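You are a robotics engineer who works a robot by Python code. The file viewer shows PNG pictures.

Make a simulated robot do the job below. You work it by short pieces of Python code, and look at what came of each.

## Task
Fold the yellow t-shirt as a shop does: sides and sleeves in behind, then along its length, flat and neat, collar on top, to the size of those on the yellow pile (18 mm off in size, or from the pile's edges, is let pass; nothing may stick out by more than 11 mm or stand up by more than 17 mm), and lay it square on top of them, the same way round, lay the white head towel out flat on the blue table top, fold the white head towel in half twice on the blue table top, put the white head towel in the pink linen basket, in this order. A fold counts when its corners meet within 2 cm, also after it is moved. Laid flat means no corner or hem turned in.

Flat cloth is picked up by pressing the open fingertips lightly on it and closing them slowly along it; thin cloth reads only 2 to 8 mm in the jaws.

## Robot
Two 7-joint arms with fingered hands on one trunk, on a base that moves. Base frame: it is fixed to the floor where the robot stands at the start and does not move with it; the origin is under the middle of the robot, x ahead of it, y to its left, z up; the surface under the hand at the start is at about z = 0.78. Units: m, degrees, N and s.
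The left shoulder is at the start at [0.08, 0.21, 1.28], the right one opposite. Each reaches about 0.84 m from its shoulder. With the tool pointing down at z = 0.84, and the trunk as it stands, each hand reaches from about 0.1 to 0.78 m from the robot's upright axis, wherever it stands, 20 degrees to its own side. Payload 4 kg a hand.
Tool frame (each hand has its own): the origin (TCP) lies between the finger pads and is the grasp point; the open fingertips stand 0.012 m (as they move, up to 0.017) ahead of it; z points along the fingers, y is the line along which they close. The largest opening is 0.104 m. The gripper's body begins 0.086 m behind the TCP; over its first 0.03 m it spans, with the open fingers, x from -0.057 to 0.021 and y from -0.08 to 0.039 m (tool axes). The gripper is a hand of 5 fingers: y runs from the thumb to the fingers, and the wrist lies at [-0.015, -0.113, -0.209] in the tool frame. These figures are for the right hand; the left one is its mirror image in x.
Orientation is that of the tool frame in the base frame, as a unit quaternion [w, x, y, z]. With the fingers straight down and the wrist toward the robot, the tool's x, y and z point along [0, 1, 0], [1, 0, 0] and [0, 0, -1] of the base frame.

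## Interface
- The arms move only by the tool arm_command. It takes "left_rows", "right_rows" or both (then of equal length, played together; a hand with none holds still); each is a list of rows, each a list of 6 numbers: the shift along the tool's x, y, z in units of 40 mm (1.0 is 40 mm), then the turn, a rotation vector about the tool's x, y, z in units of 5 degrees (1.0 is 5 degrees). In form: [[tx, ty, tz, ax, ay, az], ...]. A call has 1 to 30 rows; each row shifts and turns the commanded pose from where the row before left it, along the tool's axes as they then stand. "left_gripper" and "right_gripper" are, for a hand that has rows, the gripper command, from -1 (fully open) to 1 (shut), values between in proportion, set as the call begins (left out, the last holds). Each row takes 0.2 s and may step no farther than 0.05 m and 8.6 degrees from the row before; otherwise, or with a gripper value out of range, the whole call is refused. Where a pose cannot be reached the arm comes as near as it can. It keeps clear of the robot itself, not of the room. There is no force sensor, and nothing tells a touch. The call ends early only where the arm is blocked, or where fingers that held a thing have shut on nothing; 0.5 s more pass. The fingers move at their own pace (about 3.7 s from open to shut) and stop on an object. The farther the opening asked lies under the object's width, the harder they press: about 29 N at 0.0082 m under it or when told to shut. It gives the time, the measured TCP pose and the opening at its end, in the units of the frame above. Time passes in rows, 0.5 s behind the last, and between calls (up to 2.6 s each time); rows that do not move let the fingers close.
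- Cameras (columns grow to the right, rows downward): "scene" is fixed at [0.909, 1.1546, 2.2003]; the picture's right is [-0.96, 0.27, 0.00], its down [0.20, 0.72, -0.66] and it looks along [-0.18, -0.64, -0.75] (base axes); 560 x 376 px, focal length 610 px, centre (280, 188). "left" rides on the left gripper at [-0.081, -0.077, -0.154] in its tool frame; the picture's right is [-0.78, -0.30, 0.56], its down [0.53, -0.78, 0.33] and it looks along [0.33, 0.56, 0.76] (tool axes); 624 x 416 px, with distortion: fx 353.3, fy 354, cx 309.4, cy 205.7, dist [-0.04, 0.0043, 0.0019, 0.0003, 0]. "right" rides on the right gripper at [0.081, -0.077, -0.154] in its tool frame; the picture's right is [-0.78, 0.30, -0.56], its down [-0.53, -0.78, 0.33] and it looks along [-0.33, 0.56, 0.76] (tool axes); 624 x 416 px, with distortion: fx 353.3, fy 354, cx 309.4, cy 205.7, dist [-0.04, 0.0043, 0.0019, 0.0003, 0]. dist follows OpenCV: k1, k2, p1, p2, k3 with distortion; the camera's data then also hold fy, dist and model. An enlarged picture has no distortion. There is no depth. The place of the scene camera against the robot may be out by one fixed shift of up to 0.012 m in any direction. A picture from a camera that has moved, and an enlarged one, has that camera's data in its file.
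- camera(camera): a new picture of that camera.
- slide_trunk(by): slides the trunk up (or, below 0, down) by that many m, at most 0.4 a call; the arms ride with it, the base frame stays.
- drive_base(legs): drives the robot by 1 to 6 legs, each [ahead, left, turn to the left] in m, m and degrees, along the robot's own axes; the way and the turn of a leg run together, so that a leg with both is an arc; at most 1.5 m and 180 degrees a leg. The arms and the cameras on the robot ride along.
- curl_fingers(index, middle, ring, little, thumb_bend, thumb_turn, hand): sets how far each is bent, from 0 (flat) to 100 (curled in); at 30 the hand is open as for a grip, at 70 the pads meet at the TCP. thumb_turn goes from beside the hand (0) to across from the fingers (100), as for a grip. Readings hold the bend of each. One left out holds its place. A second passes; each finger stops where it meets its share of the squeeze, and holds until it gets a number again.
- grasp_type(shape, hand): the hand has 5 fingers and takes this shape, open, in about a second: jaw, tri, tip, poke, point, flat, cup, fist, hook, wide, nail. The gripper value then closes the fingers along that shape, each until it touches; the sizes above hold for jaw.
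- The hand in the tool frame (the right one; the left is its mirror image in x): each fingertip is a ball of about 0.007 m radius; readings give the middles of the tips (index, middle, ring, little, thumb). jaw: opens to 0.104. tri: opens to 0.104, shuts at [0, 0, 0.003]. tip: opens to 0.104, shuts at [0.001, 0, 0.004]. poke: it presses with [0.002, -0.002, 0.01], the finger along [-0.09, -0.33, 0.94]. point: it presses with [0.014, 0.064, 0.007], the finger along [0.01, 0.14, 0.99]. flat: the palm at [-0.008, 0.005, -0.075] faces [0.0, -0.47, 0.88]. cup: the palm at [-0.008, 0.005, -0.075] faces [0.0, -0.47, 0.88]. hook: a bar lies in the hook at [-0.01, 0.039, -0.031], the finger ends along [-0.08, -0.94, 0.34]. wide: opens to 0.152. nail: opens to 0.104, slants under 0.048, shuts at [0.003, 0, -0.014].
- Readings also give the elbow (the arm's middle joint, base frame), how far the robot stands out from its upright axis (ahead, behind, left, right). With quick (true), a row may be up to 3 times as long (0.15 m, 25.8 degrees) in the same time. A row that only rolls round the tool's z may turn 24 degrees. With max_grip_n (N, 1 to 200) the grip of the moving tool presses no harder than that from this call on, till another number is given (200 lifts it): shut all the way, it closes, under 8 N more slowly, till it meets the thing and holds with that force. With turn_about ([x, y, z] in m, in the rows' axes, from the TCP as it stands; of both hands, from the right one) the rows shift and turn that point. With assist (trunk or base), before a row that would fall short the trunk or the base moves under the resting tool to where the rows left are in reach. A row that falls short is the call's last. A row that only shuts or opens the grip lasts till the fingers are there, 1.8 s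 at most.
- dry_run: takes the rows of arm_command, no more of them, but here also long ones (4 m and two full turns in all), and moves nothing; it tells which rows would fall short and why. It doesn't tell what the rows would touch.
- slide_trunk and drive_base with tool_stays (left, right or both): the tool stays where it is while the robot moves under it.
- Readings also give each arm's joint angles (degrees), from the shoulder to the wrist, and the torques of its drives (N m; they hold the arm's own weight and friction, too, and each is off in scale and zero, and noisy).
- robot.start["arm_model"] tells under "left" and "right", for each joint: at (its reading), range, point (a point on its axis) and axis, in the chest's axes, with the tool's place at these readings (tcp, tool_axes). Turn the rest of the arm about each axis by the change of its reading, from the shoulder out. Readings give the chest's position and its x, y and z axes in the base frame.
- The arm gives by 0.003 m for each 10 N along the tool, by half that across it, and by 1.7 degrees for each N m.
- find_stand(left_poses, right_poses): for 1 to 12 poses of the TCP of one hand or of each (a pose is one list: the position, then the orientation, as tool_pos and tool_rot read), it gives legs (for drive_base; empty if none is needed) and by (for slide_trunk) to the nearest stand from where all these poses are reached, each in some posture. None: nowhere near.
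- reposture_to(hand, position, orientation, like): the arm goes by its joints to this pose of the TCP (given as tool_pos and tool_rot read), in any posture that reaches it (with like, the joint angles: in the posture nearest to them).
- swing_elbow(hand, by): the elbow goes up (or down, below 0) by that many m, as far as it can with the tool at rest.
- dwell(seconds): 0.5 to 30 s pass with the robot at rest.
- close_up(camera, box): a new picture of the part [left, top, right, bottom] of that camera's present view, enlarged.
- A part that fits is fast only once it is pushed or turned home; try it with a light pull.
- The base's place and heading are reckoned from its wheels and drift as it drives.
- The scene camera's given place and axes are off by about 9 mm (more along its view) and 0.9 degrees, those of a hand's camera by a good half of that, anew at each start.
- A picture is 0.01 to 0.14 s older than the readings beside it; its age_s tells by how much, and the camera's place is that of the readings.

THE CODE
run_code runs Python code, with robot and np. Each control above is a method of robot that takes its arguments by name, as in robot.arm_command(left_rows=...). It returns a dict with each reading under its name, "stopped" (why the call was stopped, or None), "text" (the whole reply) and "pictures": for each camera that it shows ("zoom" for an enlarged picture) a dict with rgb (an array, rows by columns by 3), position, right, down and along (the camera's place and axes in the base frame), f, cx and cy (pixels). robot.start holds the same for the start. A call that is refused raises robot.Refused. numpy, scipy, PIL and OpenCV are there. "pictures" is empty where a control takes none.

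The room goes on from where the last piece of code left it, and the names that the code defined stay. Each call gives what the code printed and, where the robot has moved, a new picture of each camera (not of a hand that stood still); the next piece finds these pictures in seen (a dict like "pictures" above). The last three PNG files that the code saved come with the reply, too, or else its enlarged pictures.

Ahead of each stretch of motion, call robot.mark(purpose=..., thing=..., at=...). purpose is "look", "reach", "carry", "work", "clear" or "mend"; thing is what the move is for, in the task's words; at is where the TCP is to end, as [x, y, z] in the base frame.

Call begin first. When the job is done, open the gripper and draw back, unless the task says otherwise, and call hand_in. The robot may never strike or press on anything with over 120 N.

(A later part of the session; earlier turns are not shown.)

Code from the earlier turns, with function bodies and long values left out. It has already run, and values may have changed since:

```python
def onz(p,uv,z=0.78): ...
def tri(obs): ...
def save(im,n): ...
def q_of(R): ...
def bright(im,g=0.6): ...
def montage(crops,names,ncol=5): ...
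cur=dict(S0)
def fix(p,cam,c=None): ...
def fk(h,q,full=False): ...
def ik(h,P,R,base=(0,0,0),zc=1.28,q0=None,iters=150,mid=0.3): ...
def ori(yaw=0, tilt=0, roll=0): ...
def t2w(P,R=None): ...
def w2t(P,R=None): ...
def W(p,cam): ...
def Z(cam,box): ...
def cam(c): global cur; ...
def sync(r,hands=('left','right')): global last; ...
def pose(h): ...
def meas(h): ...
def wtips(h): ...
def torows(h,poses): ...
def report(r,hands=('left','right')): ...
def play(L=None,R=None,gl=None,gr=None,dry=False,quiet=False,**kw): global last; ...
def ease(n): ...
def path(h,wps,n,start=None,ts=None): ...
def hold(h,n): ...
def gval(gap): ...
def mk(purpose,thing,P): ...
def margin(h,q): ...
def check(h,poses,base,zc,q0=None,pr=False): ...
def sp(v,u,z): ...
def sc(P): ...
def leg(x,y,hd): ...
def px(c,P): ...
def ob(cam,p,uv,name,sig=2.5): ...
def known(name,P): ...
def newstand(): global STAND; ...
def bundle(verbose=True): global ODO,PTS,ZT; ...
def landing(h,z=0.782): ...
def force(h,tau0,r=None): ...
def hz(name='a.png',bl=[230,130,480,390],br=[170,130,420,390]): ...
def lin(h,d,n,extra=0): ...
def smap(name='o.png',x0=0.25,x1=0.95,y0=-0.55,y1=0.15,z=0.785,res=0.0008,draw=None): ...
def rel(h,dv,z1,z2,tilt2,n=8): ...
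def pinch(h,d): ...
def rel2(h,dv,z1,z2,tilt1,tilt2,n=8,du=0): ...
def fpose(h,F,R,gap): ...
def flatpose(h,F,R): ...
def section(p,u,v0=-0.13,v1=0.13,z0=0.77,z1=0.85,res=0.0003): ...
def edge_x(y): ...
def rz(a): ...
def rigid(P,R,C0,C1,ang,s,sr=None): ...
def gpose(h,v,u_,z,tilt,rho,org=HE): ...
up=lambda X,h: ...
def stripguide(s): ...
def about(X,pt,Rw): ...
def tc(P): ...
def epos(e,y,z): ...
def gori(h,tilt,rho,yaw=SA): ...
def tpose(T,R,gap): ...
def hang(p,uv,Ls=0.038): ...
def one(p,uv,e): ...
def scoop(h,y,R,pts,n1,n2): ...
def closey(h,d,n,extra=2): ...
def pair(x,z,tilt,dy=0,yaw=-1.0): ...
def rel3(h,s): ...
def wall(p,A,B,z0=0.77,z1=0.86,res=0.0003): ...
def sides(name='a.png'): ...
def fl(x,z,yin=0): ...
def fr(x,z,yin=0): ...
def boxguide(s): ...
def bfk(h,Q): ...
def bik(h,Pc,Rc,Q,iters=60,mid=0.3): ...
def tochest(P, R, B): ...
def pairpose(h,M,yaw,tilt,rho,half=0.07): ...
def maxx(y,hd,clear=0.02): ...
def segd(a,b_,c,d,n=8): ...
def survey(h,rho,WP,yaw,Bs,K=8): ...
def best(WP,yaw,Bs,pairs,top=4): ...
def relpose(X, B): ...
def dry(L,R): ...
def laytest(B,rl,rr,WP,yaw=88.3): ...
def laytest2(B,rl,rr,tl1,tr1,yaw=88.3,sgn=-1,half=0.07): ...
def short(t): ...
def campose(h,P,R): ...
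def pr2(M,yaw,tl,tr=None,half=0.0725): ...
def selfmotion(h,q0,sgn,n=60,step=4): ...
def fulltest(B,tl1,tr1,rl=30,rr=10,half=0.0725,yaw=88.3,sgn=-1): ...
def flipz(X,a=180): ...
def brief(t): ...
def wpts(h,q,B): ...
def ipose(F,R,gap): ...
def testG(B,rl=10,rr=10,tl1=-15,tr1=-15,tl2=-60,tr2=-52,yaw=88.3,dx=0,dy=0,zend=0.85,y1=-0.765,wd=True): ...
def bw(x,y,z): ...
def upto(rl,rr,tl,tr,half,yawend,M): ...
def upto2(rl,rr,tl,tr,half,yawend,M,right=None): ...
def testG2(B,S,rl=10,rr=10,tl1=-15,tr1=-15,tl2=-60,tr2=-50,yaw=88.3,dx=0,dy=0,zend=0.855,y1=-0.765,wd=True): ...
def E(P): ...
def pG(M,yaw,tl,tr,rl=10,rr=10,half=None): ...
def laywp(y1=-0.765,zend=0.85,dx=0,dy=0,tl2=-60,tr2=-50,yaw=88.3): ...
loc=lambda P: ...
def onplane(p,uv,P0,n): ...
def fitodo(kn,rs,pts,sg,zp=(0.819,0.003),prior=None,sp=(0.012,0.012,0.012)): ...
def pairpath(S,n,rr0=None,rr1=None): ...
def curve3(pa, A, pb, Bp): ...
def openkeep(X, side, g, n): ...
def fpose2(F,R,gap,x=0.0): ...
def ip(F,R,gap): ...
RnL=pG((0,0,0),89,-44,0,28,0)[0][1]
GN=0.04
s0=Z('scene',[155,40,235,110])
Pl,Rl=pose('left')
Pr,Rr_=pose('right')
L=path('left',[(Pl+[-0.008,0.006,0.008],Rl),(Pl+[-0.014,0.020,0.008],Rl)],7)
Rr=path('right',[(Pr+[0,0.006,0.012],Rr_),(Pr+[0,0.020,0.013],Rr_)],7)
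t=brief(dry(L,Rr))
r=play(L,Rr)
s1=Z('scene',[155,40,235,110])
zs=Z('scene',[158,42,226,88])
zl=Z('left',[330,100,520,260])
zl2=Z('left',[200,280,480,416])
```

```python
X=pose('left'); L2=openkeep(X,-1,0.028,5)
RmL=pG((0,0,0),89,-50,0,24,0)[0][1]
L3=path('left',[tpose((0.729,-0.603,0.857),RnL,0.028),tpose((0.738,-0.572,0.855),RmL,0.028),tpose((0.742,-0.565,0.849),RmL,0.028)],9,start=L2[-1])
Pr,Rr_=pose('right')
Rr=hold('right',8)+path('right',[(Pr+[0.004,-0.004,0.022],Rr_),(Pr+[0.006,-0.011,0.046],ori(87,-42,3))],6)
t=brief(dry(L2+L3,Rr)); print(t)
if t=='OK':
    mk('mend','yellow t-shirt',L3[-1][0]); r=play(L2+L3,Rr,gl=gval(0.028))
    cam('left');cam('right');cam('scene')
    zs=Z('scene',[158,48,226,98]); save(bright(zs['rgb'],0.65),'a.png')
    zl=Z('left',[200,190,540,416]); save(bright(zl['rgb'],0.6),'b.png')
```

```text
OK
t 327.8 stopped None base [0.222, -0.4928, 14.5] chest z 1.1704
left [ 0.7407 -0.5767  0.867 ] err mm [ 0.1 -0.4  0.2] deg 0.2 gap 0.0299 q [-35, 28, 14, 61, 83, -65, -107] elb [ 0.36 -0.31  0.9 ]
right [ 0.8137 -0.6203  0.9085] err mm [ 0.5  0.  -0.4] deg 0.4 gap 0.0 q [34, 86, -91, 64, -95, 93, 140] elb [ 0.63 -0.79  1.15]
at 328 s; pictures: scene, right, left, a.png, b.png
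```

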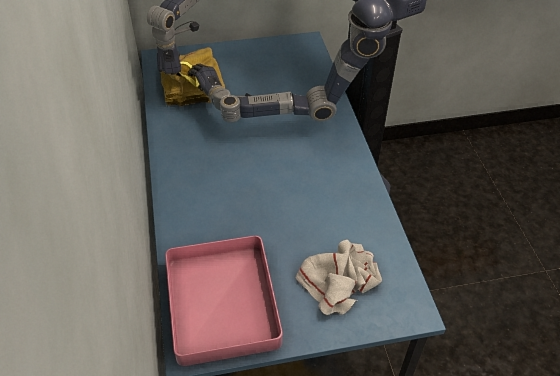

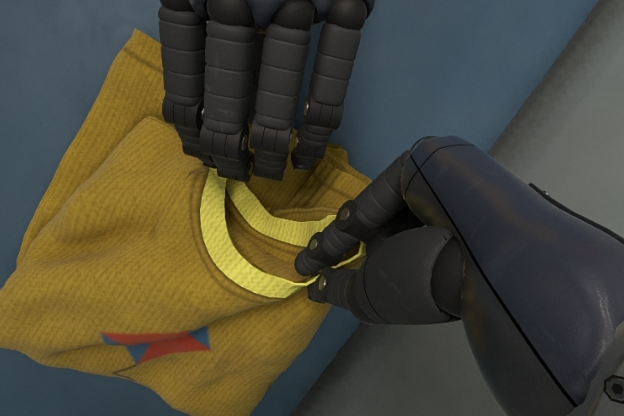

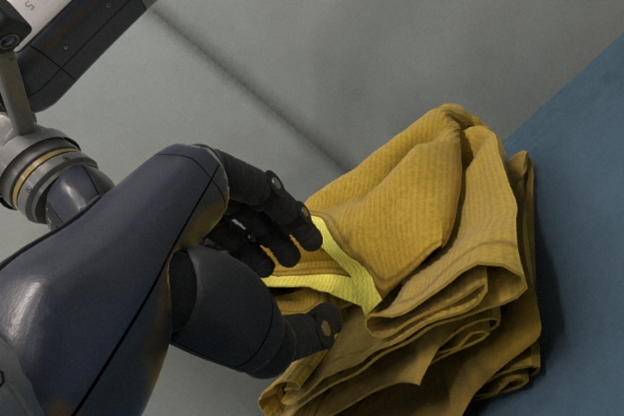

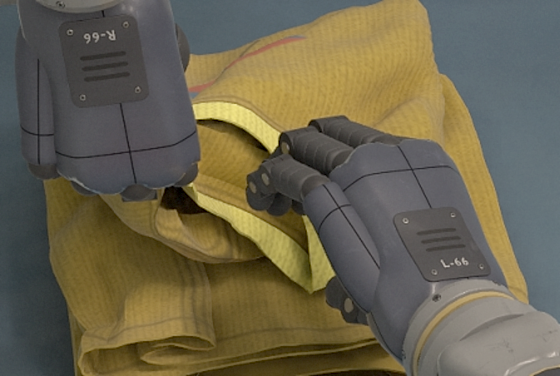

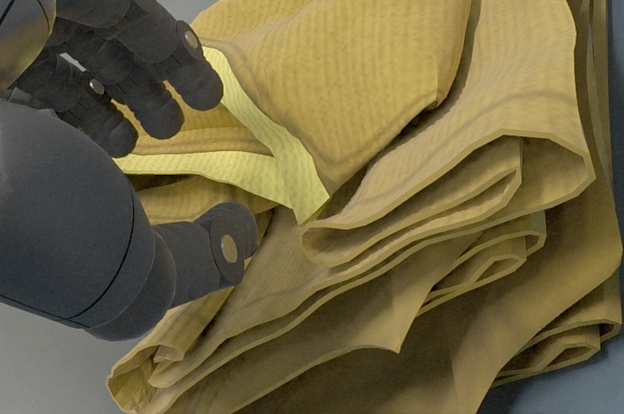

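```python
pr_=W(cur['right'],'right'); pl=W(cur['left'],'left')
for nm,o in [('tip L',[(zs,(311,291)),(zl,(299,226))]),('panel end',[(zs,(265,258)),(zl,(280,205))]),('corner L',[(pr_,(146,118)),(zl,(437,105))]),('hem corner L',[(pr_,(135,29)),(zl,(590,182))]),('fold corner L',[(zs,(415,2)),(pl,(452,104))])]:
    X,e=tri(o); print(nm,X.round(4),np.round(e,4))
print('back edge',curve3(zl,[(130,174),(180,175),(230,186),(275,203)],zs,[(180,190),(200,205),(230,222),(262,252),(285,275),(311,291)]))
for uv in[(330,195),(380,152),(420,112)]: print(uv,[onz(zl,uv,z)[:2].round(3).tolist() for z in(0.832,0.84,0.848)])
zq=Z('left',[250,255,400,355]); save(bright(zq['rgb'],0.55),'a.png'); zq2=Z('right',[100,80,330,260]); save(bright(zq2['rgb'],0.6),'b.png')
```

```text
tip L [ 0.7517 -0.5953  0.8289] [0.0021 0.0021]
panel end [ 0.7702 -0.6176  0.8333] [0.0038 0.0038]
corner L [ 0.6893 -0.6035  0.8279] [0.0014 0.0014]
hem corner L [ 0.6557 -0.5575  0.814 ] [0.002 0.002]
fold corner L [ 0.6672 -0.7685  0.8635] [0.0001 0.0001]
back edge [(array([ 0.7839, -0.5902,  0.8804]), 0.0001), (array([ 0.779 , -0.6009,  0.8662]), 0.0001), (array([ 0.7704, -0.6049,  0.8502]), 0.0), (array([ 0.7603, -0.603 ,  0.8357]), 0.0)]
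(330, 195) [[0.726, -0.585], [0.706, -0.562], [0.686, -0.538]]
(380, 152) [[0.705, -0.588], [0.688, -0.564], [0.671, -0.539]]
(420, 112) [[0.69, -0.593], [0.676, -0.568], [0.662, -0.543]]
at 328 s; pictures: a.png, b.png
```

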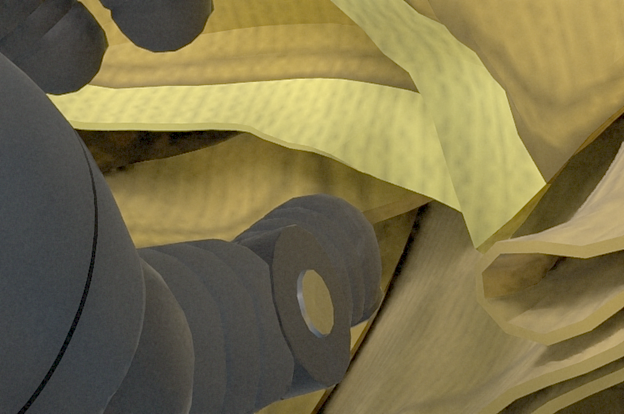

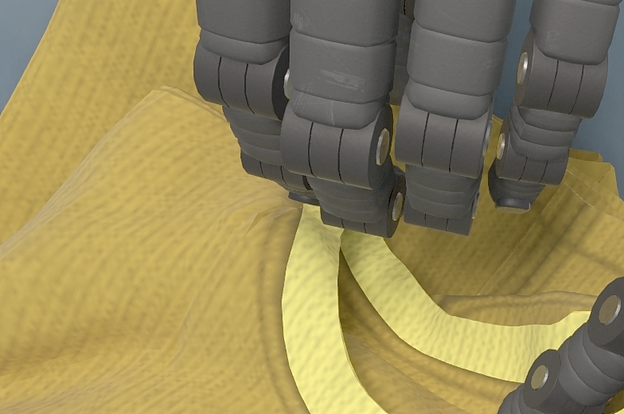

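```python
RqL=pG((0,0,0),89,-15,0,13,0)[0][1]; GQ=0.034
L=path('left',[tpose((0.728,-0.565,0.862),pG((0,0,0),89,-40,0,20,0)[0][1],0.03),tpose((0.701,-0.582,0.856),RqL,GQ)],8)
L+=path('left',[tpose((0.699,-0.586,0.8255),RqL,GQ)],5,start=L[-1])
t=brief(dry(L,hold('right',13))); print(t)
if t=='OK':
    mk('reach','yellow t-shirt',L[-1][0]); r=play(L,None,gl=gval(GQ))
    print(wtips('left').round(4))
    cam('left');cam('right');cam('scene')
    zl=Z('left',[250,200,460,370]); save(bright(zl['rgb'],0.6),'a.png')
```

```text
OK
t 330.7 stopped None base [0.222, -0.4928, 14.5] chest z 1.1698
left [ 0.6981 -0.6089  0.8351] err mm [ 0.2 -0.4  0.6] deg 0.3 gap 0.0337 q [-38, 35, 0, 69, 43, -72, -72] elb [ 0.39 -0.33  0.91]
[[ 0.6928 -0.6338  0.8358]
 [ 0.7098 -0.632   0.8403]
 [ 0.7248 -0.6308  0.8476]
 [ 0.736  -0.6295  0.8624]
 [ 0.7002 -0.585   0.826 ]]
at 331 s; pictures: scene, left, a.png
```

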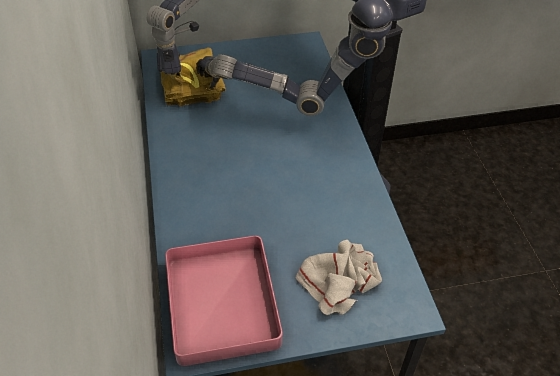

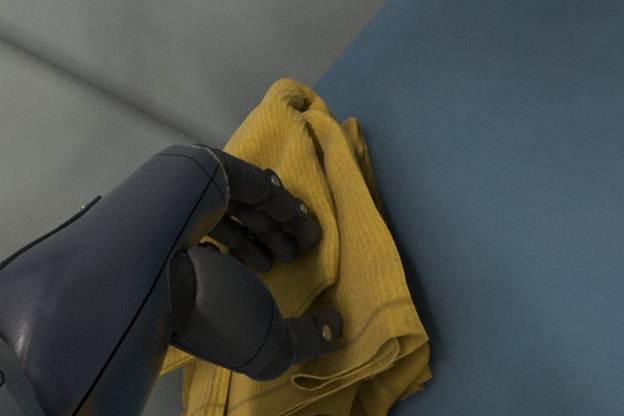

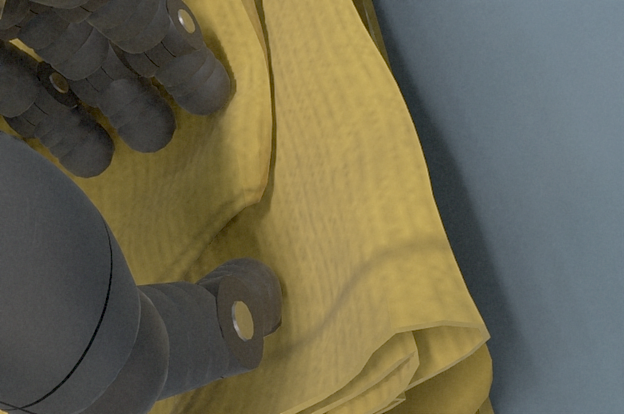

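```python
P,R=pose('left'); y=R.apply([0,1,0])
dzs=[-0.003,-0.005,-0.006,-0.006,-0.006,-0.005,-0.004,-0.004]
L=[(P+[0,0,d]+np.array([0,-1,0])*0.008*k,R) for k,d in zip((0.0,0.2,0.4,0.6,0.8,1,1,1),dzs)]
mk('reach','yellow t-shirt',L[-1][0]); r=play(L,None,gl=1,max_grip_n=9)
print(wtips('left').round(4),r['left_bend'])
cam('left');cam('right');cam('scene')
zl=Z('left',[250,200,460,370]); save(bright(zl['rgb'],0.6),'a.png')
zr=Z('right',[20,60,260,260]); save(bright(zr['rgb'],0.6),'b.png')
```

```text
t 332.8 stopped None base [0.222, -0.4928, 14.5] chest z 1.1698
left [ 0.6977 -0.6168  0.831 ] err mm [-0.2 -0.3  0.5] deg 0.3 gap 0.0 q [-39, 36, 0, 68, 43, -71, -72] elb [ 0.39 -0.33  0.91]
[[ 0.6918 -0.6235  0.8264]
 [ 0.71   -0.6191  0.8301]
 [ 0.7244 -0.6161  0.8375]
 [ 0.7362 -0.6138  0.8519]
 [ 0.7001 -0.6092  0.8255]] [67.0, 71.0, 72.0, 72.0, 70.0, 100.0]
at 333 s; pictures: scene, left, a.png, b.png
```

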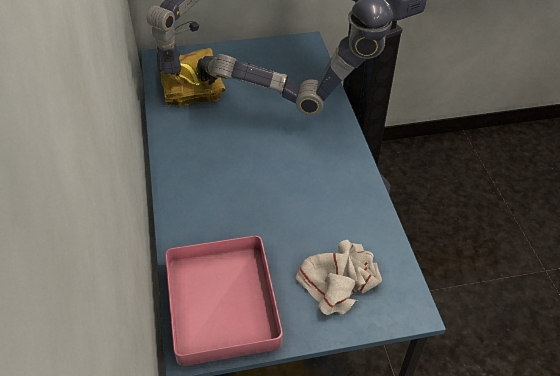

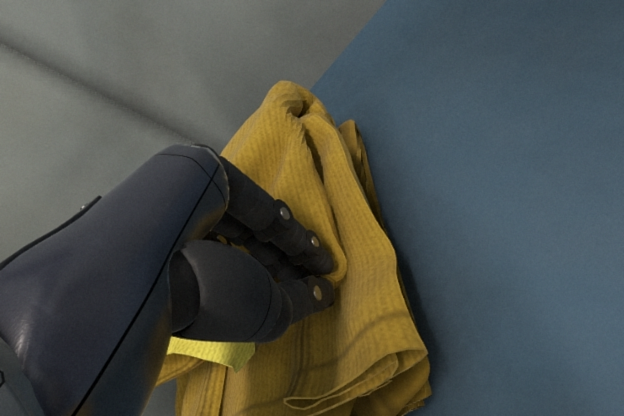

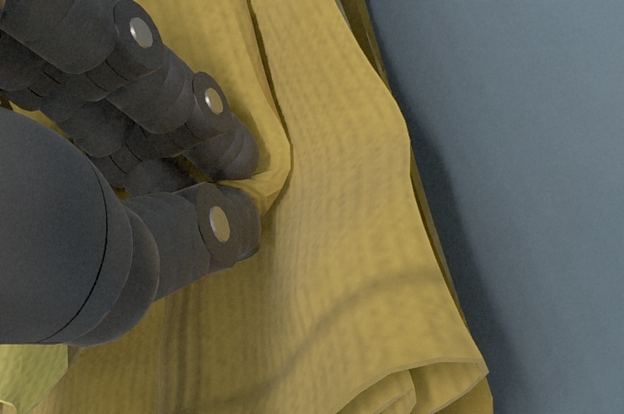

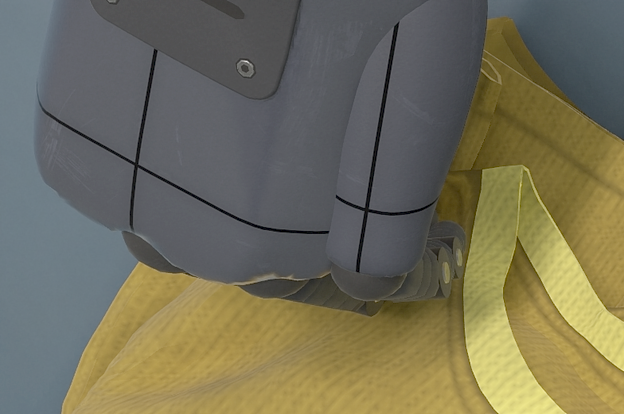

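```python
Pl,Rl=pose('left'); Pr,Rr_=pose('right')
RhL=pG((0,0,0),89,-42,0,13,0)[0][1]
L=path('left',[(Pl+[-0.002,0.002,0.016],pG((0,0,0),89,-28,0,13,0)[0][1]),(Pl+[-0.012,0.008,0.026],RhL)],6)
Rr=path('right',[(Pr+[-0.008,0.003,-0.003],Rr_)],6)
mk('mend','yellow t-shirt',L[-1][0]); r=play(L,Rr)
cam('left');cam('right');cam('scene')
zs=Z('scene',[158,44,236,102]); save(bright(zs['rgb'],0.65),'a.png')
```

```text
t 334.7 stopped None base [0.222, -0.4928, 14.5] chest z 1.1698
left [ 0.6858 -0.6086  0.8564] err mm [-0.1 -0.1 -0.1] deg 0.2 gap 0.0 q [-37, 27, 10, 68, 73, -68, -91] elb [ 0.35 -0.32  0.89]
right [ 0.8058 -0.6179  0.9057] err mm [ 0.6 -0.6 -0.2] deg 0.3 gap 0.0 q [34, 86, -91, 66, -95, 93, 142] elb [ 0.63 -0.79  1.15]
at 335 s; pictures: scene, right, left, a.png
```

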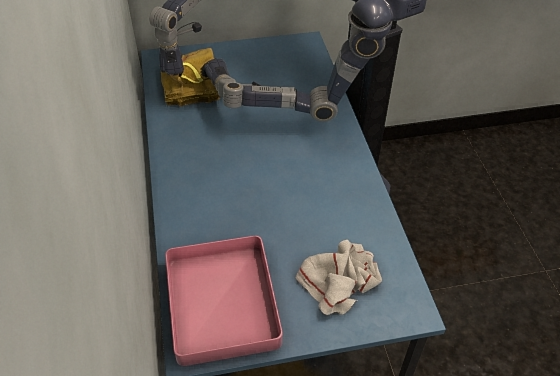

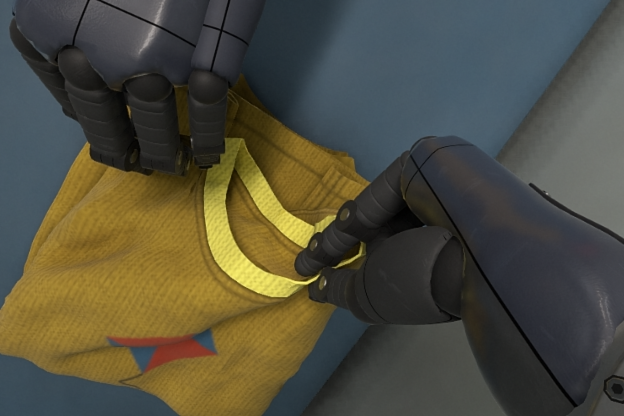

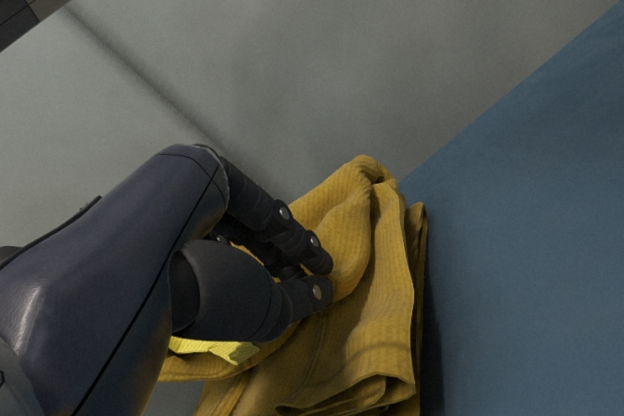

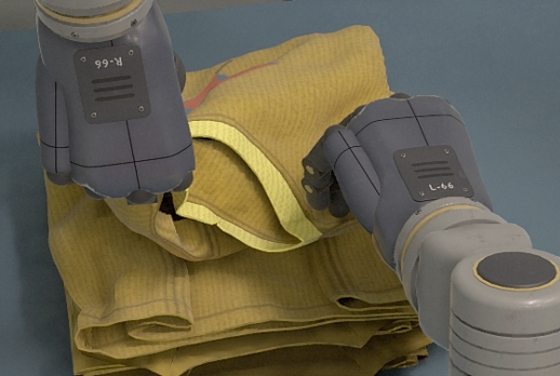

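```python
zs=Z('scene',[165,62,205,92]); save(bright(zs['rgb'],0.55),'a.png')
zl=Z('left',[140,315,300,416]); save(bright(zl['rgb'],0.55),'b.png')
zr=Z('right',[240,170,400,350]); save(bright(zr['rgb'],0.55),'c.png')
```

```text
at 335 s; pictures: a.png, b.png, c.png
```

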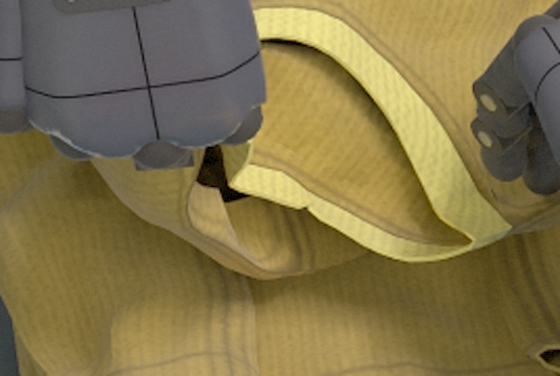

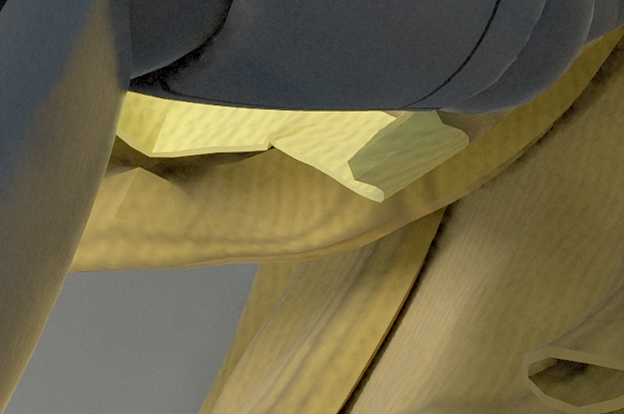

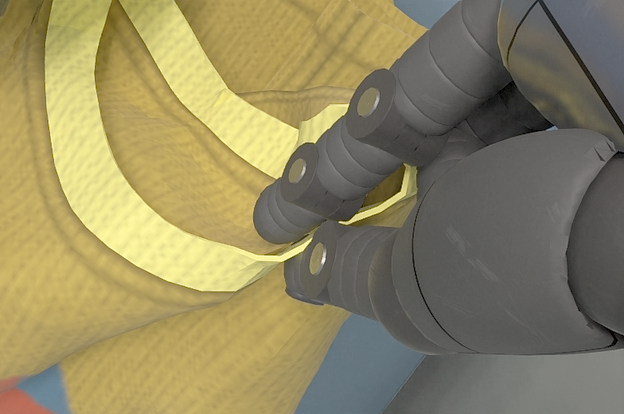

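```python
Pl,Rl=pose('left'); Pr,Rr_=pose('right')
L=path('left',[(np.array([0.672,-0.607,0.856]),Rl),(np.array([0.660,-0.604,0.850]),Rl)],9)
Rr=path('right',[(np.array([0.806,-0.612,0.880]),Rr_),(np.array([0.797,-0.608,0.862]),Rr_),(np.array([0.786,-0.607,0.849]),Rr_)],9)
t=brief(dry(L,Rr)); print(t)
mk('mend','yellow t-shirt',Rr[-1][0]); r=play(L,Rr)
cam('left');cam('right');cam('scene')
zs=Z('scene',[158,44,236,102]); save(bright(zs['rgb'],0.65),'a.png')
```

```text
OK
t 337.0 stopped None base [0.222, -0.4928, 14.5] chest z 1.1698
left [ 0.6599 -0.6047  0.8499] err mm [-0.1 -0.7 -0.1] deg 0.2 gap 0.0 q [-38, 21, 10, 74, 73, -67, -90] elb [ 0.33 -0.31  0.88]
right [ 0.7873 -0.6073  0.8486] err mm [ 1.3 -0.3 -0.4] deg 0.2 gap 0.0 q [35, 80, -95, 69, -98, 87, 145] elb [ 0.62 -0.79  1.12]
at 338 s; pictures: scene, right, left, a.png
```

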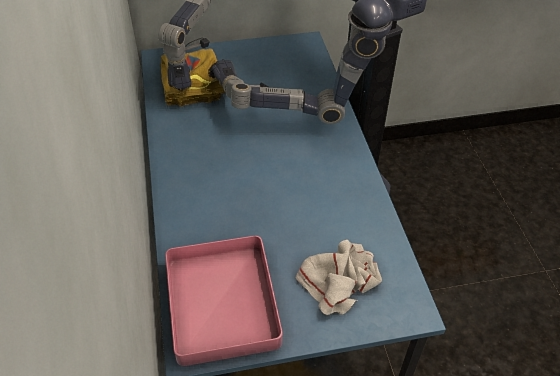

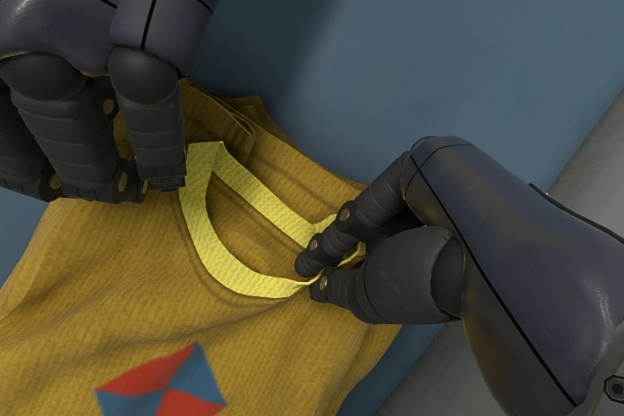

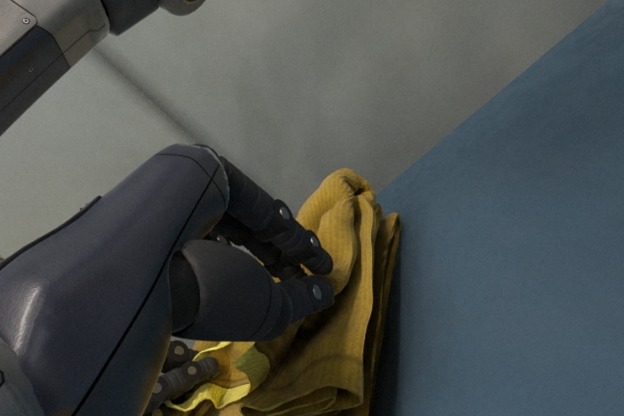

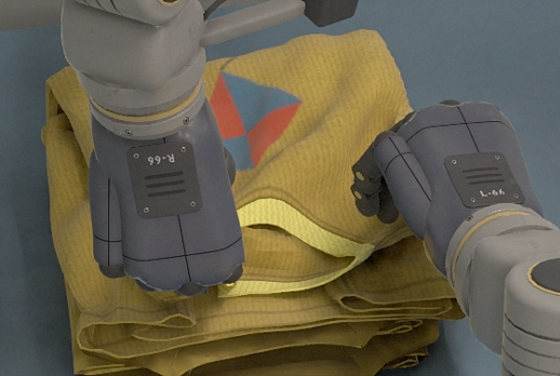

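```python
X=pose('right'); R2=openkeep(X,1,0.03,5)
P,R=R2[-1]
R3=path('right',[(P+[-0.004,0.022,0.006],R),(P+[0.005,0.045,0.018],R),(np.array([0.822,-0.560,0.885]),ori(88,-30,2))],9,start=R2[-1])
t=brief(dry(hold('left',14),R2+R3)); print(t)
mk('reach','yellow t-shirt',R3[-1][0]); r=play(None,R2+R3,gr=gval(0.032))
cam('left');cam('right');cam('scene')
zs=Z('scene',[158,44,236,102]); save(bright(zs['rgb'],0.65),'a.png')
zr=Z('right',[130,215,400,416]); save(bright(zr['rgb'],0.6),'b.png')
```

```text
OK
t 343.5 stopped None base [0.222, -0.4928, 14.5] chest z 1.1698
right [ 0.8231 -0.56    0.8844] err mm [ 1.1 -0.  -0.6] deg 0.3 gap 0.0328 q [31, 82, -87, 61, -92, 85, 138] elb [ 0.63 -0.78  1.13]
at 344 s; pictures: scene, right, a.png, b.png
```

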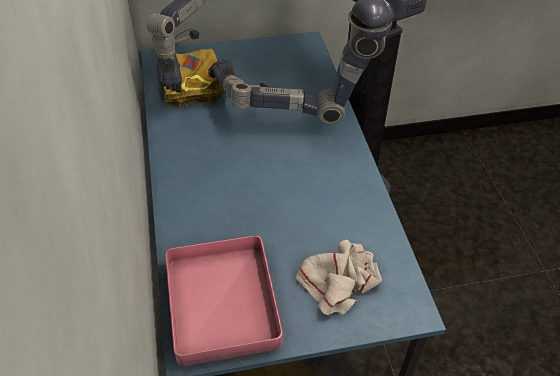

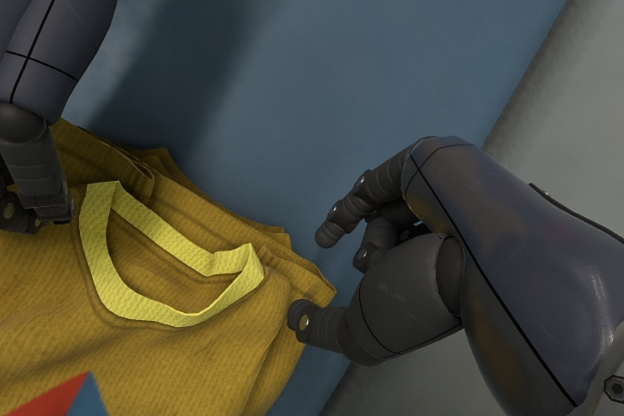

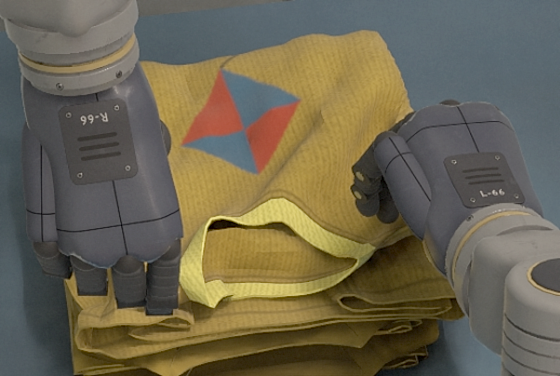

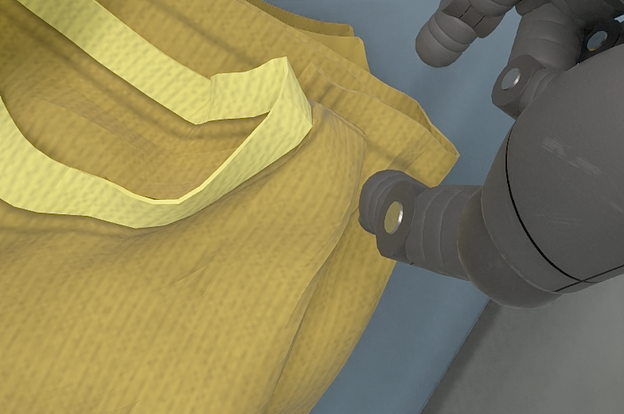

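```python
pr_=W(cur['right'],'right')
for nm,o in [('tip R',[(zs,(214,306)),(zr,(287,57))]),('band base',[(zs,(184,295)),(zr,(311,104))]),('tip L',[(zs,(358,262)),(pr_,(118,181))]),('hem far corner',[(zs,(79,322)),(zr,(458,155))]),('front apex',[(zs,(209,220)),(zr,(175,200))])]:
    X,e=tri(o); print(nm,X.round(4),np.round(e,4))
for uv in[(313,102),(340,115),(365,137),(357,195),(330,255),(290,350),(300,200),(265,280)]: print(uv,[onz(zr,uv,z)[:2].round(3).tolist() for z in(0.83,0.838,0.846)])
zq=Z('right',[235,230,345,320]); save(bright(zq['rgb'],0.55),'a.png')
zl=Z('left',[140,315,300,416]); save(bright(zl['rgb'],0.55),'b.png')
```

```text
tip R [ 0.7907 -0.5661  0.8423] [0.0027 0.0027]
band base [ 0.8046 -0.5751  0.8456] [0.002 0.002]
tip L [ 0.7093 -0.5706  0.8518] [0.0021 0.0021]
hem far corner [ 0.861  -0.5688  0.8424] [0.0001 0.0001]
front apex [ 0.7816 -0.6126  0.8634] [0.0003 0.0003]
(313, 102) [[0.811, -0.577], [0.809, -0.576], [0.807, -0.575]]
(340, 115) [[0.822, -0.577], [0.819, -0.576], [0.816, -0.575]]
(365, 137) [[0.833, -0.579], [0.83, -0.578], [0.827, -0.577]]
(357, 195) [[0.841, -0.598], [0.838, -0.596], [0.835, -0.594]]
(330, 255) [[0.843, -0.62], [0.84, -0.617], [0.837, -0.615]]
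(290, 350) [[0.848, -0.654], [0.844, -0.65], [0.841, -0.646]]
(300, 200) [[0.824, -0.607], [0.822, -0.605], [0.819, -0.603]]
(265, 280) [[0.827, -0.636], [0.825, -0.633], [0.822, -0.63]]
at 344 s; pictures: a.png, b.png
```

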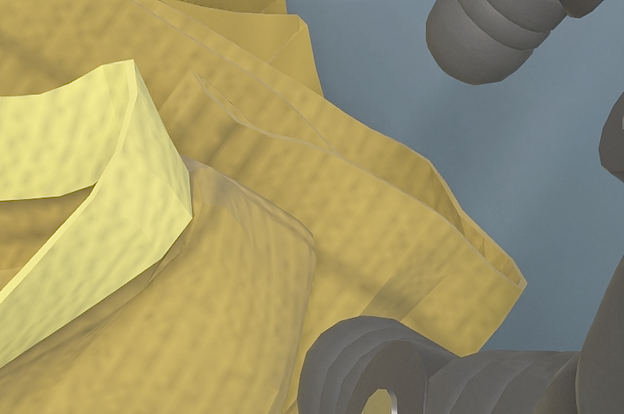

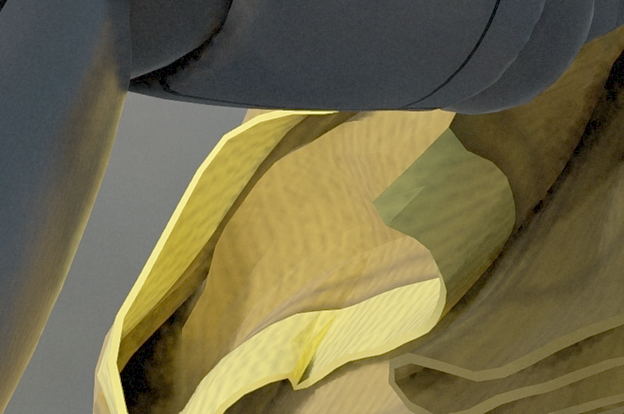

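```python
print('kink',tri([(zr,(212,77)),(zl,(298,388))]))
zs2=Z('scene',[178,74,212,98]); save(bright(zs2['rgb'],0.6),'a.png')
print('back edge',curve3(zr,[(130,10),(170,45),(212,77),(250,70),(280,60)],zs,[(358,262),(335,285),(305,293),(260,295),(225,297),(214,306)]))
print('hem',curve3(zr,[(250,5),(300,35),(365,70),(410,97)],zs,[(79,322),(100,325),(130,335),(200,335),(260,328),(330,322)]))
```

```text
kink (array([ 0.77945117, -0.58469525,  0.82516405]), [0.0007605889868070912, 0.0007605889868071662])
back edge [(array([ 0.7466, -0.5774,  0.8326]), 0.0001), (array([ 0.7621, -0.5814,  0.8317]), 0.0), (array([ 0.7783, -0.5844,  0.8314]), 0.0), (array([ 0.7872, -0.5768,  0.8328]), 0.0), (array([ 0.7901, -0.5683,  0.8404]), 0.0022)]
hem [(array([ 0.7777, -0.5592,  0.8274]), 0.0002), (array([ 0.7969, -0.5599,  0.8277]), 0.0002), (array([ 0.8203, -0.5593,  0.8329]), 0.0002), (array([ 0.8376, -0.5598,  0.8369]), 0.0001)]
at 344 s; pictures: a.png
```

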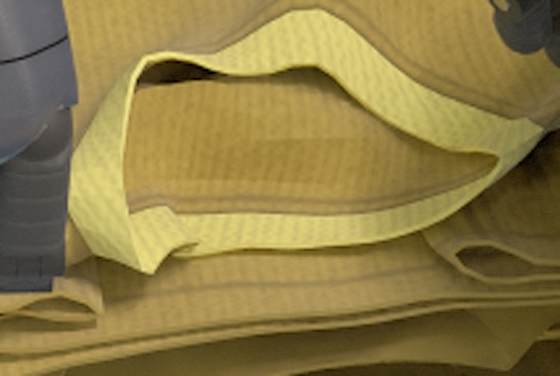

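```python
RqR=ori(88,-12,0); GQ=0.032
Rr=path('right',[ip((0.821,-0.561,0.858),ori(88,-18,1),GQ),ip((0.821,-0.5655,0.845),RqR,GQ),ip((0.821,-0.566,0.833),RqR,GQ)],7)
t=brief(dry(hold('left',7),Rr)); print(t)
mk('reach','yellow t-shirt',Rr[-1][0]); r=play(None,Rr)
print(wtips('right').round(4))
cam('left');cam('right');cam('scene')
zr=Z('right',[230,190,410,370]); save(bright(zr['rgb'],0.6),'b.png')
zl=Z('left',[120,315,300,416]); save(bright(zl['rgb'],0.55),'a.png')
```

```text
OK
t 345.3 stopped None base [0.222, -0.4928, 14.5] chest z 1.1698
right [ 0.8225 -0.5875  0.8435] err mm [ 1.3 -0.3 -0.2] deg 0.2 gap 0.0328 q [47, 72, -83, 68, -89, 74, 124] elb [ 0.58 -0.84  1.07]
[[ 0.8232 -0.566   0.8353]
 [ 0.8311 -0.5817  0.8907]
 [ 0.8472 -0.5837  0.8996]
 [ 0.8586 -0.5833  0.9066]
 [ 0.8214 -0.6113  0.8449]]
at 345 s; pictures: scene, right, b.png, a.png
```

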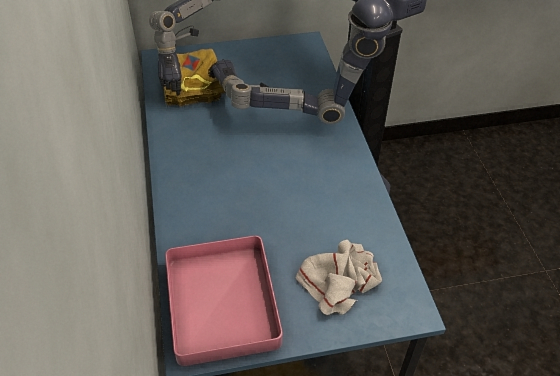

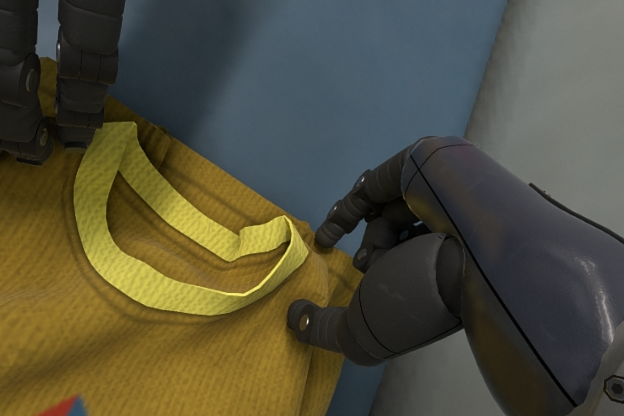

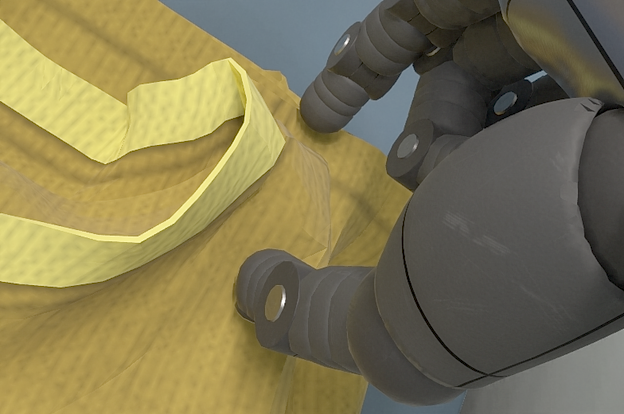

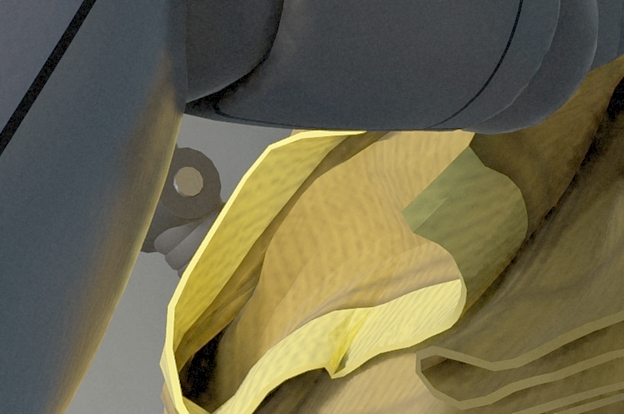

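```python
P,R=pose('right')
dzs=[-0.002,-0.004,-0.005,-0.005,-0.005,-0.004,-0.003,-0.003]
Rr=[(P+[-0.001*k,0.002*k,d],R) for k,d in zip((0.2,0.5,0.8,1,1,1,1,1),dzs)]
mk('reach','yellow t-shirt',Rr[-1][0]); r=play(None,Rr,gr=1,max_grip_n=9)
print(wtips('right').round(4),r['right_bend'])
cam('right'); z0=Z('right',[230,190,410,370])
P,R=pose('right'); Rr=path('right',[(P+[0.003,0.001,0.016],ori(88,-30,1))],4)
r=play(None,Rr)
cam('left');cam('right');cam('scene')
zr=Z('right',[230,190,410,370]); save(np.vstack([bright(z0['rgb'],0.6),bright(zr['rgb'],0.6)]),'b.png')
zs=Z('scene',[158,44,236,102]); save(bright(zs['rgb'],0.65),'a.png')
```

```text
t 347.4 stopped None base [0.222, -0.4928, 14.5] chest z 1.1698
right [ 0.8214 -0.5854  0.8404] err mm [ 1.2 -0.2 -0.3] deg 0.2 gap 0.0 q [46, 71, -84, 68, -89, 74, 124] elb [ 0.58 -0.84  1.07]
[[ 0.8189 -0.5799  0.8342]
 [ 0.8305 -0.5794  0.8905]
 [ 0.8462 -0.5807  0.8993]
 [ 0.8571 -0.5811  0.906 ]
 [ 0.821  -0.5929  0.838 ]] [67.0, 95.0, 97.0, 98.0, 70.0, 100.0]
t 348.9 stopped None base [0.222, -0.4928, 14.5] chest z 1.1698
right [ 0.8241 -0.5846  0.8561] err mm [ 0.9 -0.4 -0.6] deg 0.1 gap 0.0 q [35, 79, -89, 63, -94, 81, 135] elb [ 0.62 -0.79  1.12]
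at 350 s; pictures: scene, right, b.png, a.png
```

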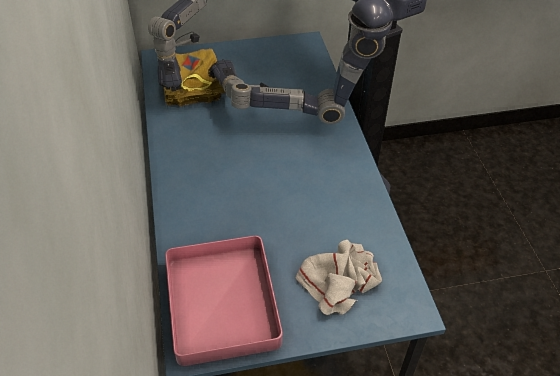

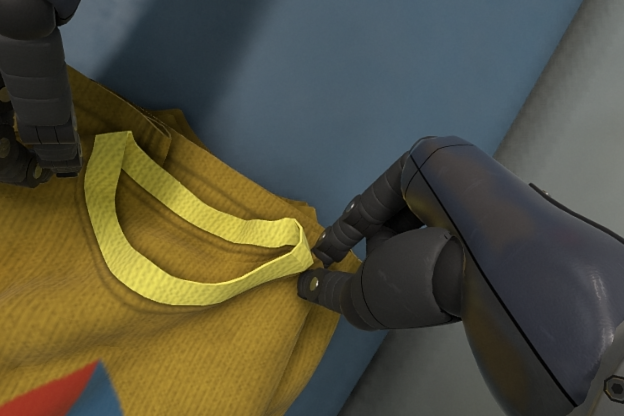

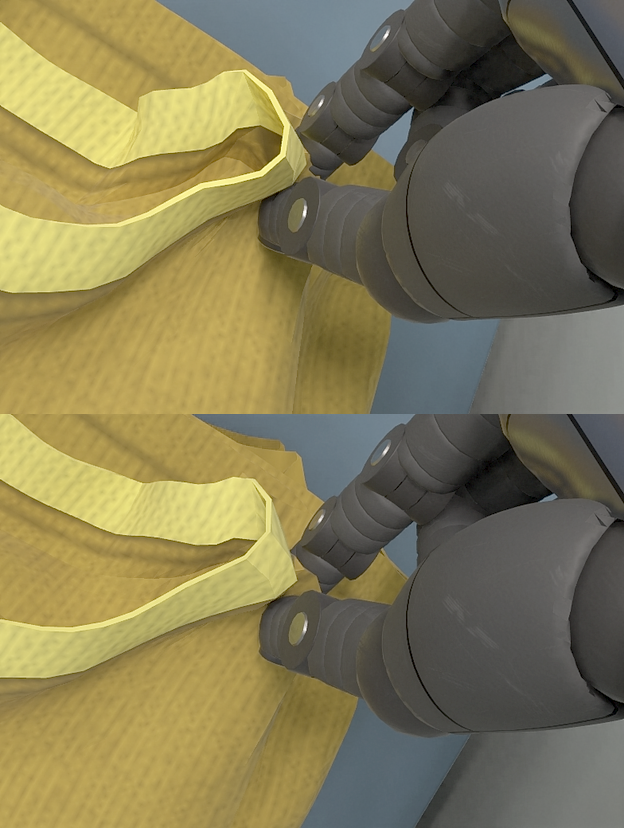

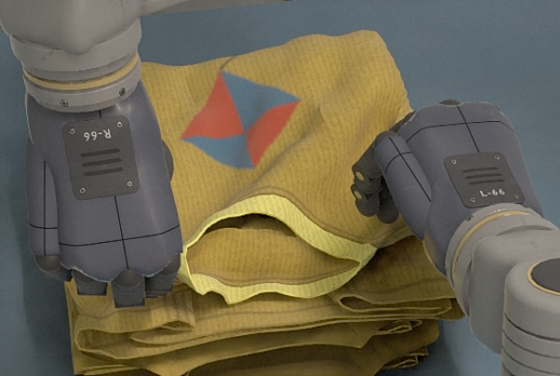

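```python
Pl,Rl=pose('left'); Pr,Rr_=pose('right')
RhR=ori(88,-42,3)
L=path('left',[(np.array([0.668,-0.600,0.864]),Rl),(np.array([0.677,-0.588,0.866]),Rl)],9)
Rr=path('right',[(np.array([0.838,-0.583,0.866]),ori(88,-38,2)),(np.array([0.850,-0.576,0.866]),RhR)],9)
t=brief(dry(L,Rr)); print(t)
mk('work','yellow t-shirt',Rr[-1][0]); r=play(L,Rr)
cam('left');cam('right');cam('scene')
zs=Z('scene',[152,42,236,106]); save(bright(zs['rgb'],0.65),'a.png')
```

```text
OK
t 354.0 stopped None base [0.222, -0.4928, 14.5] chest z 1.1698
left [ 0.6771 -0.5881  0.8663] err mm [ 0.1 -0.1  0.3] deg 0.4 gap 0.0 q [-35, 24, 10, 73, 72, -71, -89] elb [ 0.34 -0.31  0.89]
right [ 0.8508 -0.5759  0.8663] err mm [0.8 0.1 0.3] deg 0.0 gap 0.0 q [21, 83, -92, 45, -96, 88, 134] elb [ 0.65 -0.72  1.13]
at 354 s; pictures: scene, right, left, a.png
```

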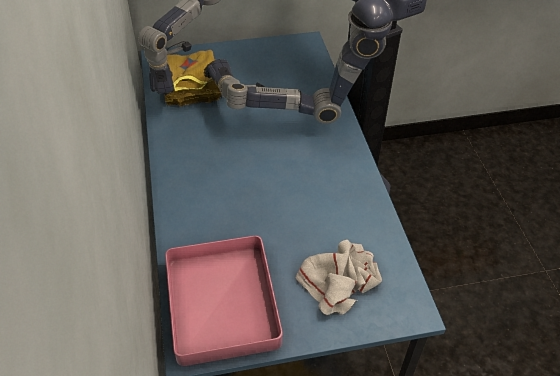

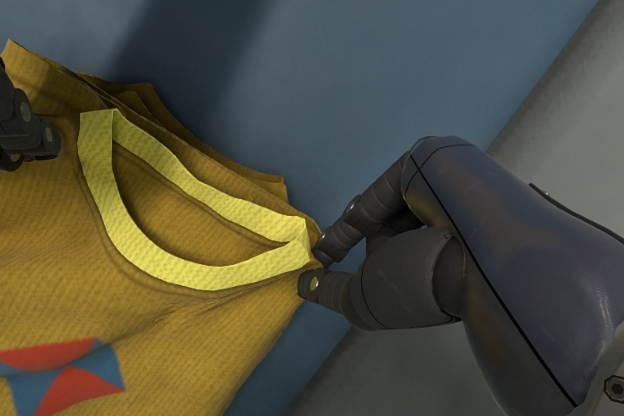

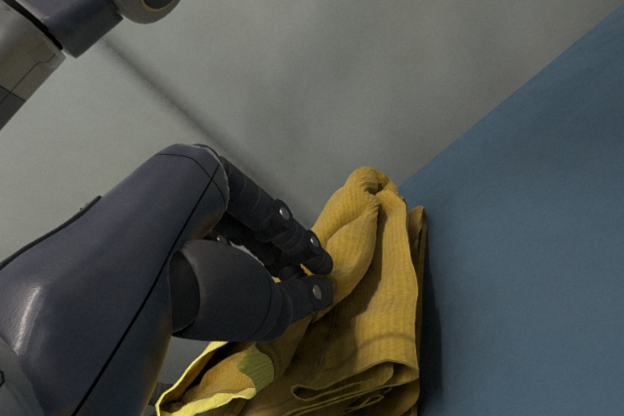

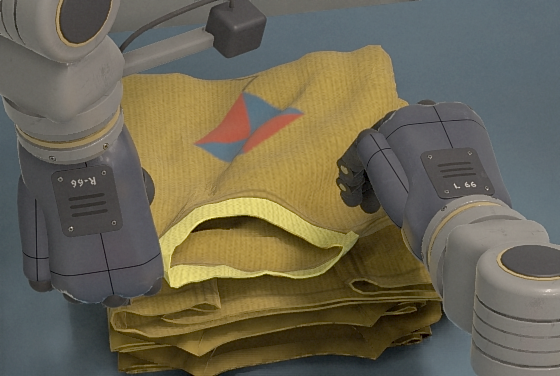

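```python
pr_=W(cur['right'],'right'); pl=W(cur['left'],'left')
zr=Z('right',[0,30,345,260]); save(bright(zr['rgb'],0.6),'b.png')
zl=Z('left',[280,150,460,270]); save(bright(zl['rgb'],0.6),'c.png')
for nm,o in [('tip R',[(zs,(170,286)),(pr_,(304,217))]),('tip L',[(zs,(348,250)),(pr_,(117,110))]),('hem corner L',[(zs,(441,297)),(pr_,(9,39))]),('pile tip far',[(zs,(191,352)),(pr_,(283,177))]),('fold corner L',[(zs,(378,46)),(pl,(375,168))]),('logo c',[(zs,(249,130)),(pr_,(72,364))])]:
    X,e=tri(o); print(nm,X.round(4),np.round(e,4))
print('hem',curve3(pr_,[(130,107),(170,135),(220,168),(270,196)],zs,[(110,315),(160,318),(220,313),(290,306),(360,299),(440,297)]))
print('back edge',curve3(pr_,[(150,137),(190,172),(240,200),(280,213)],zs,[(170,286),(210,282),(260,274),(310,277),(335,268),(348,250)]))
for z in(0.835,0.85): print(z,[onz(zs,uv,z)[:2].round(3).tolist() for uv in[(125,78),(185,73),(220,82),(280,72),(320,52),(378,46)]])
```

```text
tip R [ 0.8289 -0.5542  0.861 ] [0.0007 0.0007]
tip L [ 0.7249 -0.5549  0.8647] [0.0041 0.0041]
hem corner L [ 0.6635 -0.5549  0.8241] [0.0055 0.0055]
pile tip far [ 0.8198 -0.547   0.814 ] [0.0024 0.0024]
fold corner L [ 0.6654 -0.7731  0.8517] [0.0014 0.0014]
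logo c [ 0.7638 -0.6665  0.881 ] [0.0024 0.0024]
hem [(array([ 0.7241, -0.5551,  0.8287]), 0.0002), (array([ 0.7487, -0.5574,  0.8286]), 0.0002), (array([ 0.7807, -0.5593,  0.8293]), 0.0), (array([ 0.8134, -0.5583,  0.8327]), 0.0)]
back edge [(array([ 0.7432, -0.5607,  0.8464]), 0.0001), (array([ 0.7686, -0.5659,  0.8486]), 0.0002), (array([ 0.7977, -0.5655,  0.8501]), 0.0), (array([ 0.8189, -0.56  ,  0.8554]), 0.0001)]
0.835 [[0.825, -0.804], [0.787, -0.8], [0.767, -0.785], [0.727, -0.786], [0.699, -0.801], [0.661, -0.799]]
0.85 [[0.826, -0.782], [0.788, -0.778], [0.768, -0.763], [0.729, -0.765], [0.701, -0.78], [0.664, -0.777]]
at 354 s; pictures: b.png, c.png
```

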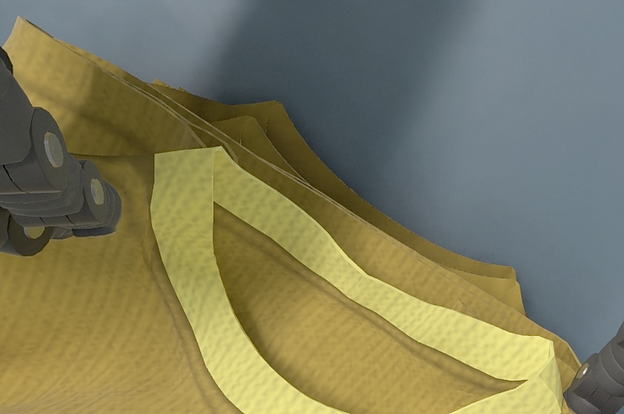

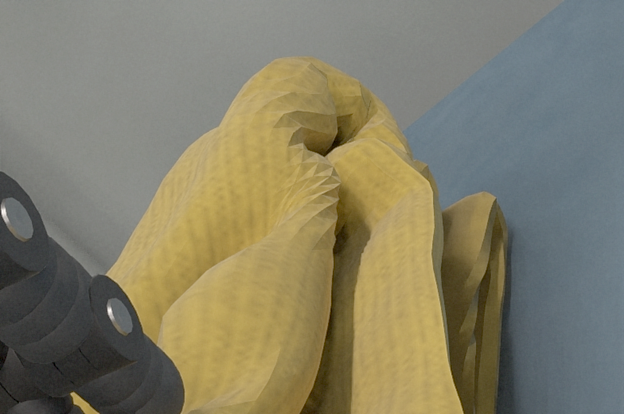

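```python
Pl,Rl=pose('left'); Pr,Rr_=pose('right')
RdL=pG((0,0,0),89,-20,0,12,0)[0][1]; RdR=ori(88,-20,1)
L=path('left',[(np.array([0.674,-0.586,0.838]),RdL)],6); Rr=path('right',[(np.array([0.848,-0.574,0.848]),RdR)],6)
mk('work','yellow t-shirt',Rr[-1][0]); play(L,Rr,quiet=True)
G=0.028
L2=[(L[-1][0]+np.array([0,G/2*0.8,0.003])*min(1,(i+1.5)/5),RdL) for i in range(5)]
R2=[(Rr[-1][0]+np.array([0,G/2*0.8,0.003])*min(1,(i+1.5)/5),RdR) for i in range(5)]
L3=path('left',[(L2[-1][0]+[0,0.006,0.02],RdL),(np.array([0.64,-0.53,0.93]),pG((0,0,0),100,-35,0,12,0)[0][1])],9,start=L2[-1])
R3=path('right',[(R2[-1][0]+[0,0.006,0.02],RdR),(np.array([0.835,-0.60,0.96]),ori(80,-5,0))],9,start=R2[-1])
t=brief(dry(L2+L3,R2+R3)); print(t)
mk('clear','yellow t-shirt',R3[-1][0]); r=play(L2+L3,R2+R3,gl=gval(G),gr=gval(G))
cam('left');cam('right');cam('scene')
zs=Z('scene',[152,42,236,106]); save(bright(zs['rgb'],0.65),'a.png')
```

```text
OK
t 360.0 stopped None base [0.222, -0.4928, 14.5] chest z 1.1695
left [ 0.6398 -0.5313  0.9292] err mm [-0.2 -1.3 -0.8] deg 0.3 gap 0.0286 q [-34, 17, 10, 102, 58, -76, -64] elb [ 0.31 -0.29  0.88]
right [ 0.8358 -0.6008  0.9598] err mm [ 0.8 -0.8 -0.2] deg 0.2 gap 0.0293 q [51, 80, -73, 71, -82, 81, 132] elb [ 0.58 -0.86  1.11]
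at 360 s; pictures: scene, right, left, a.png
```

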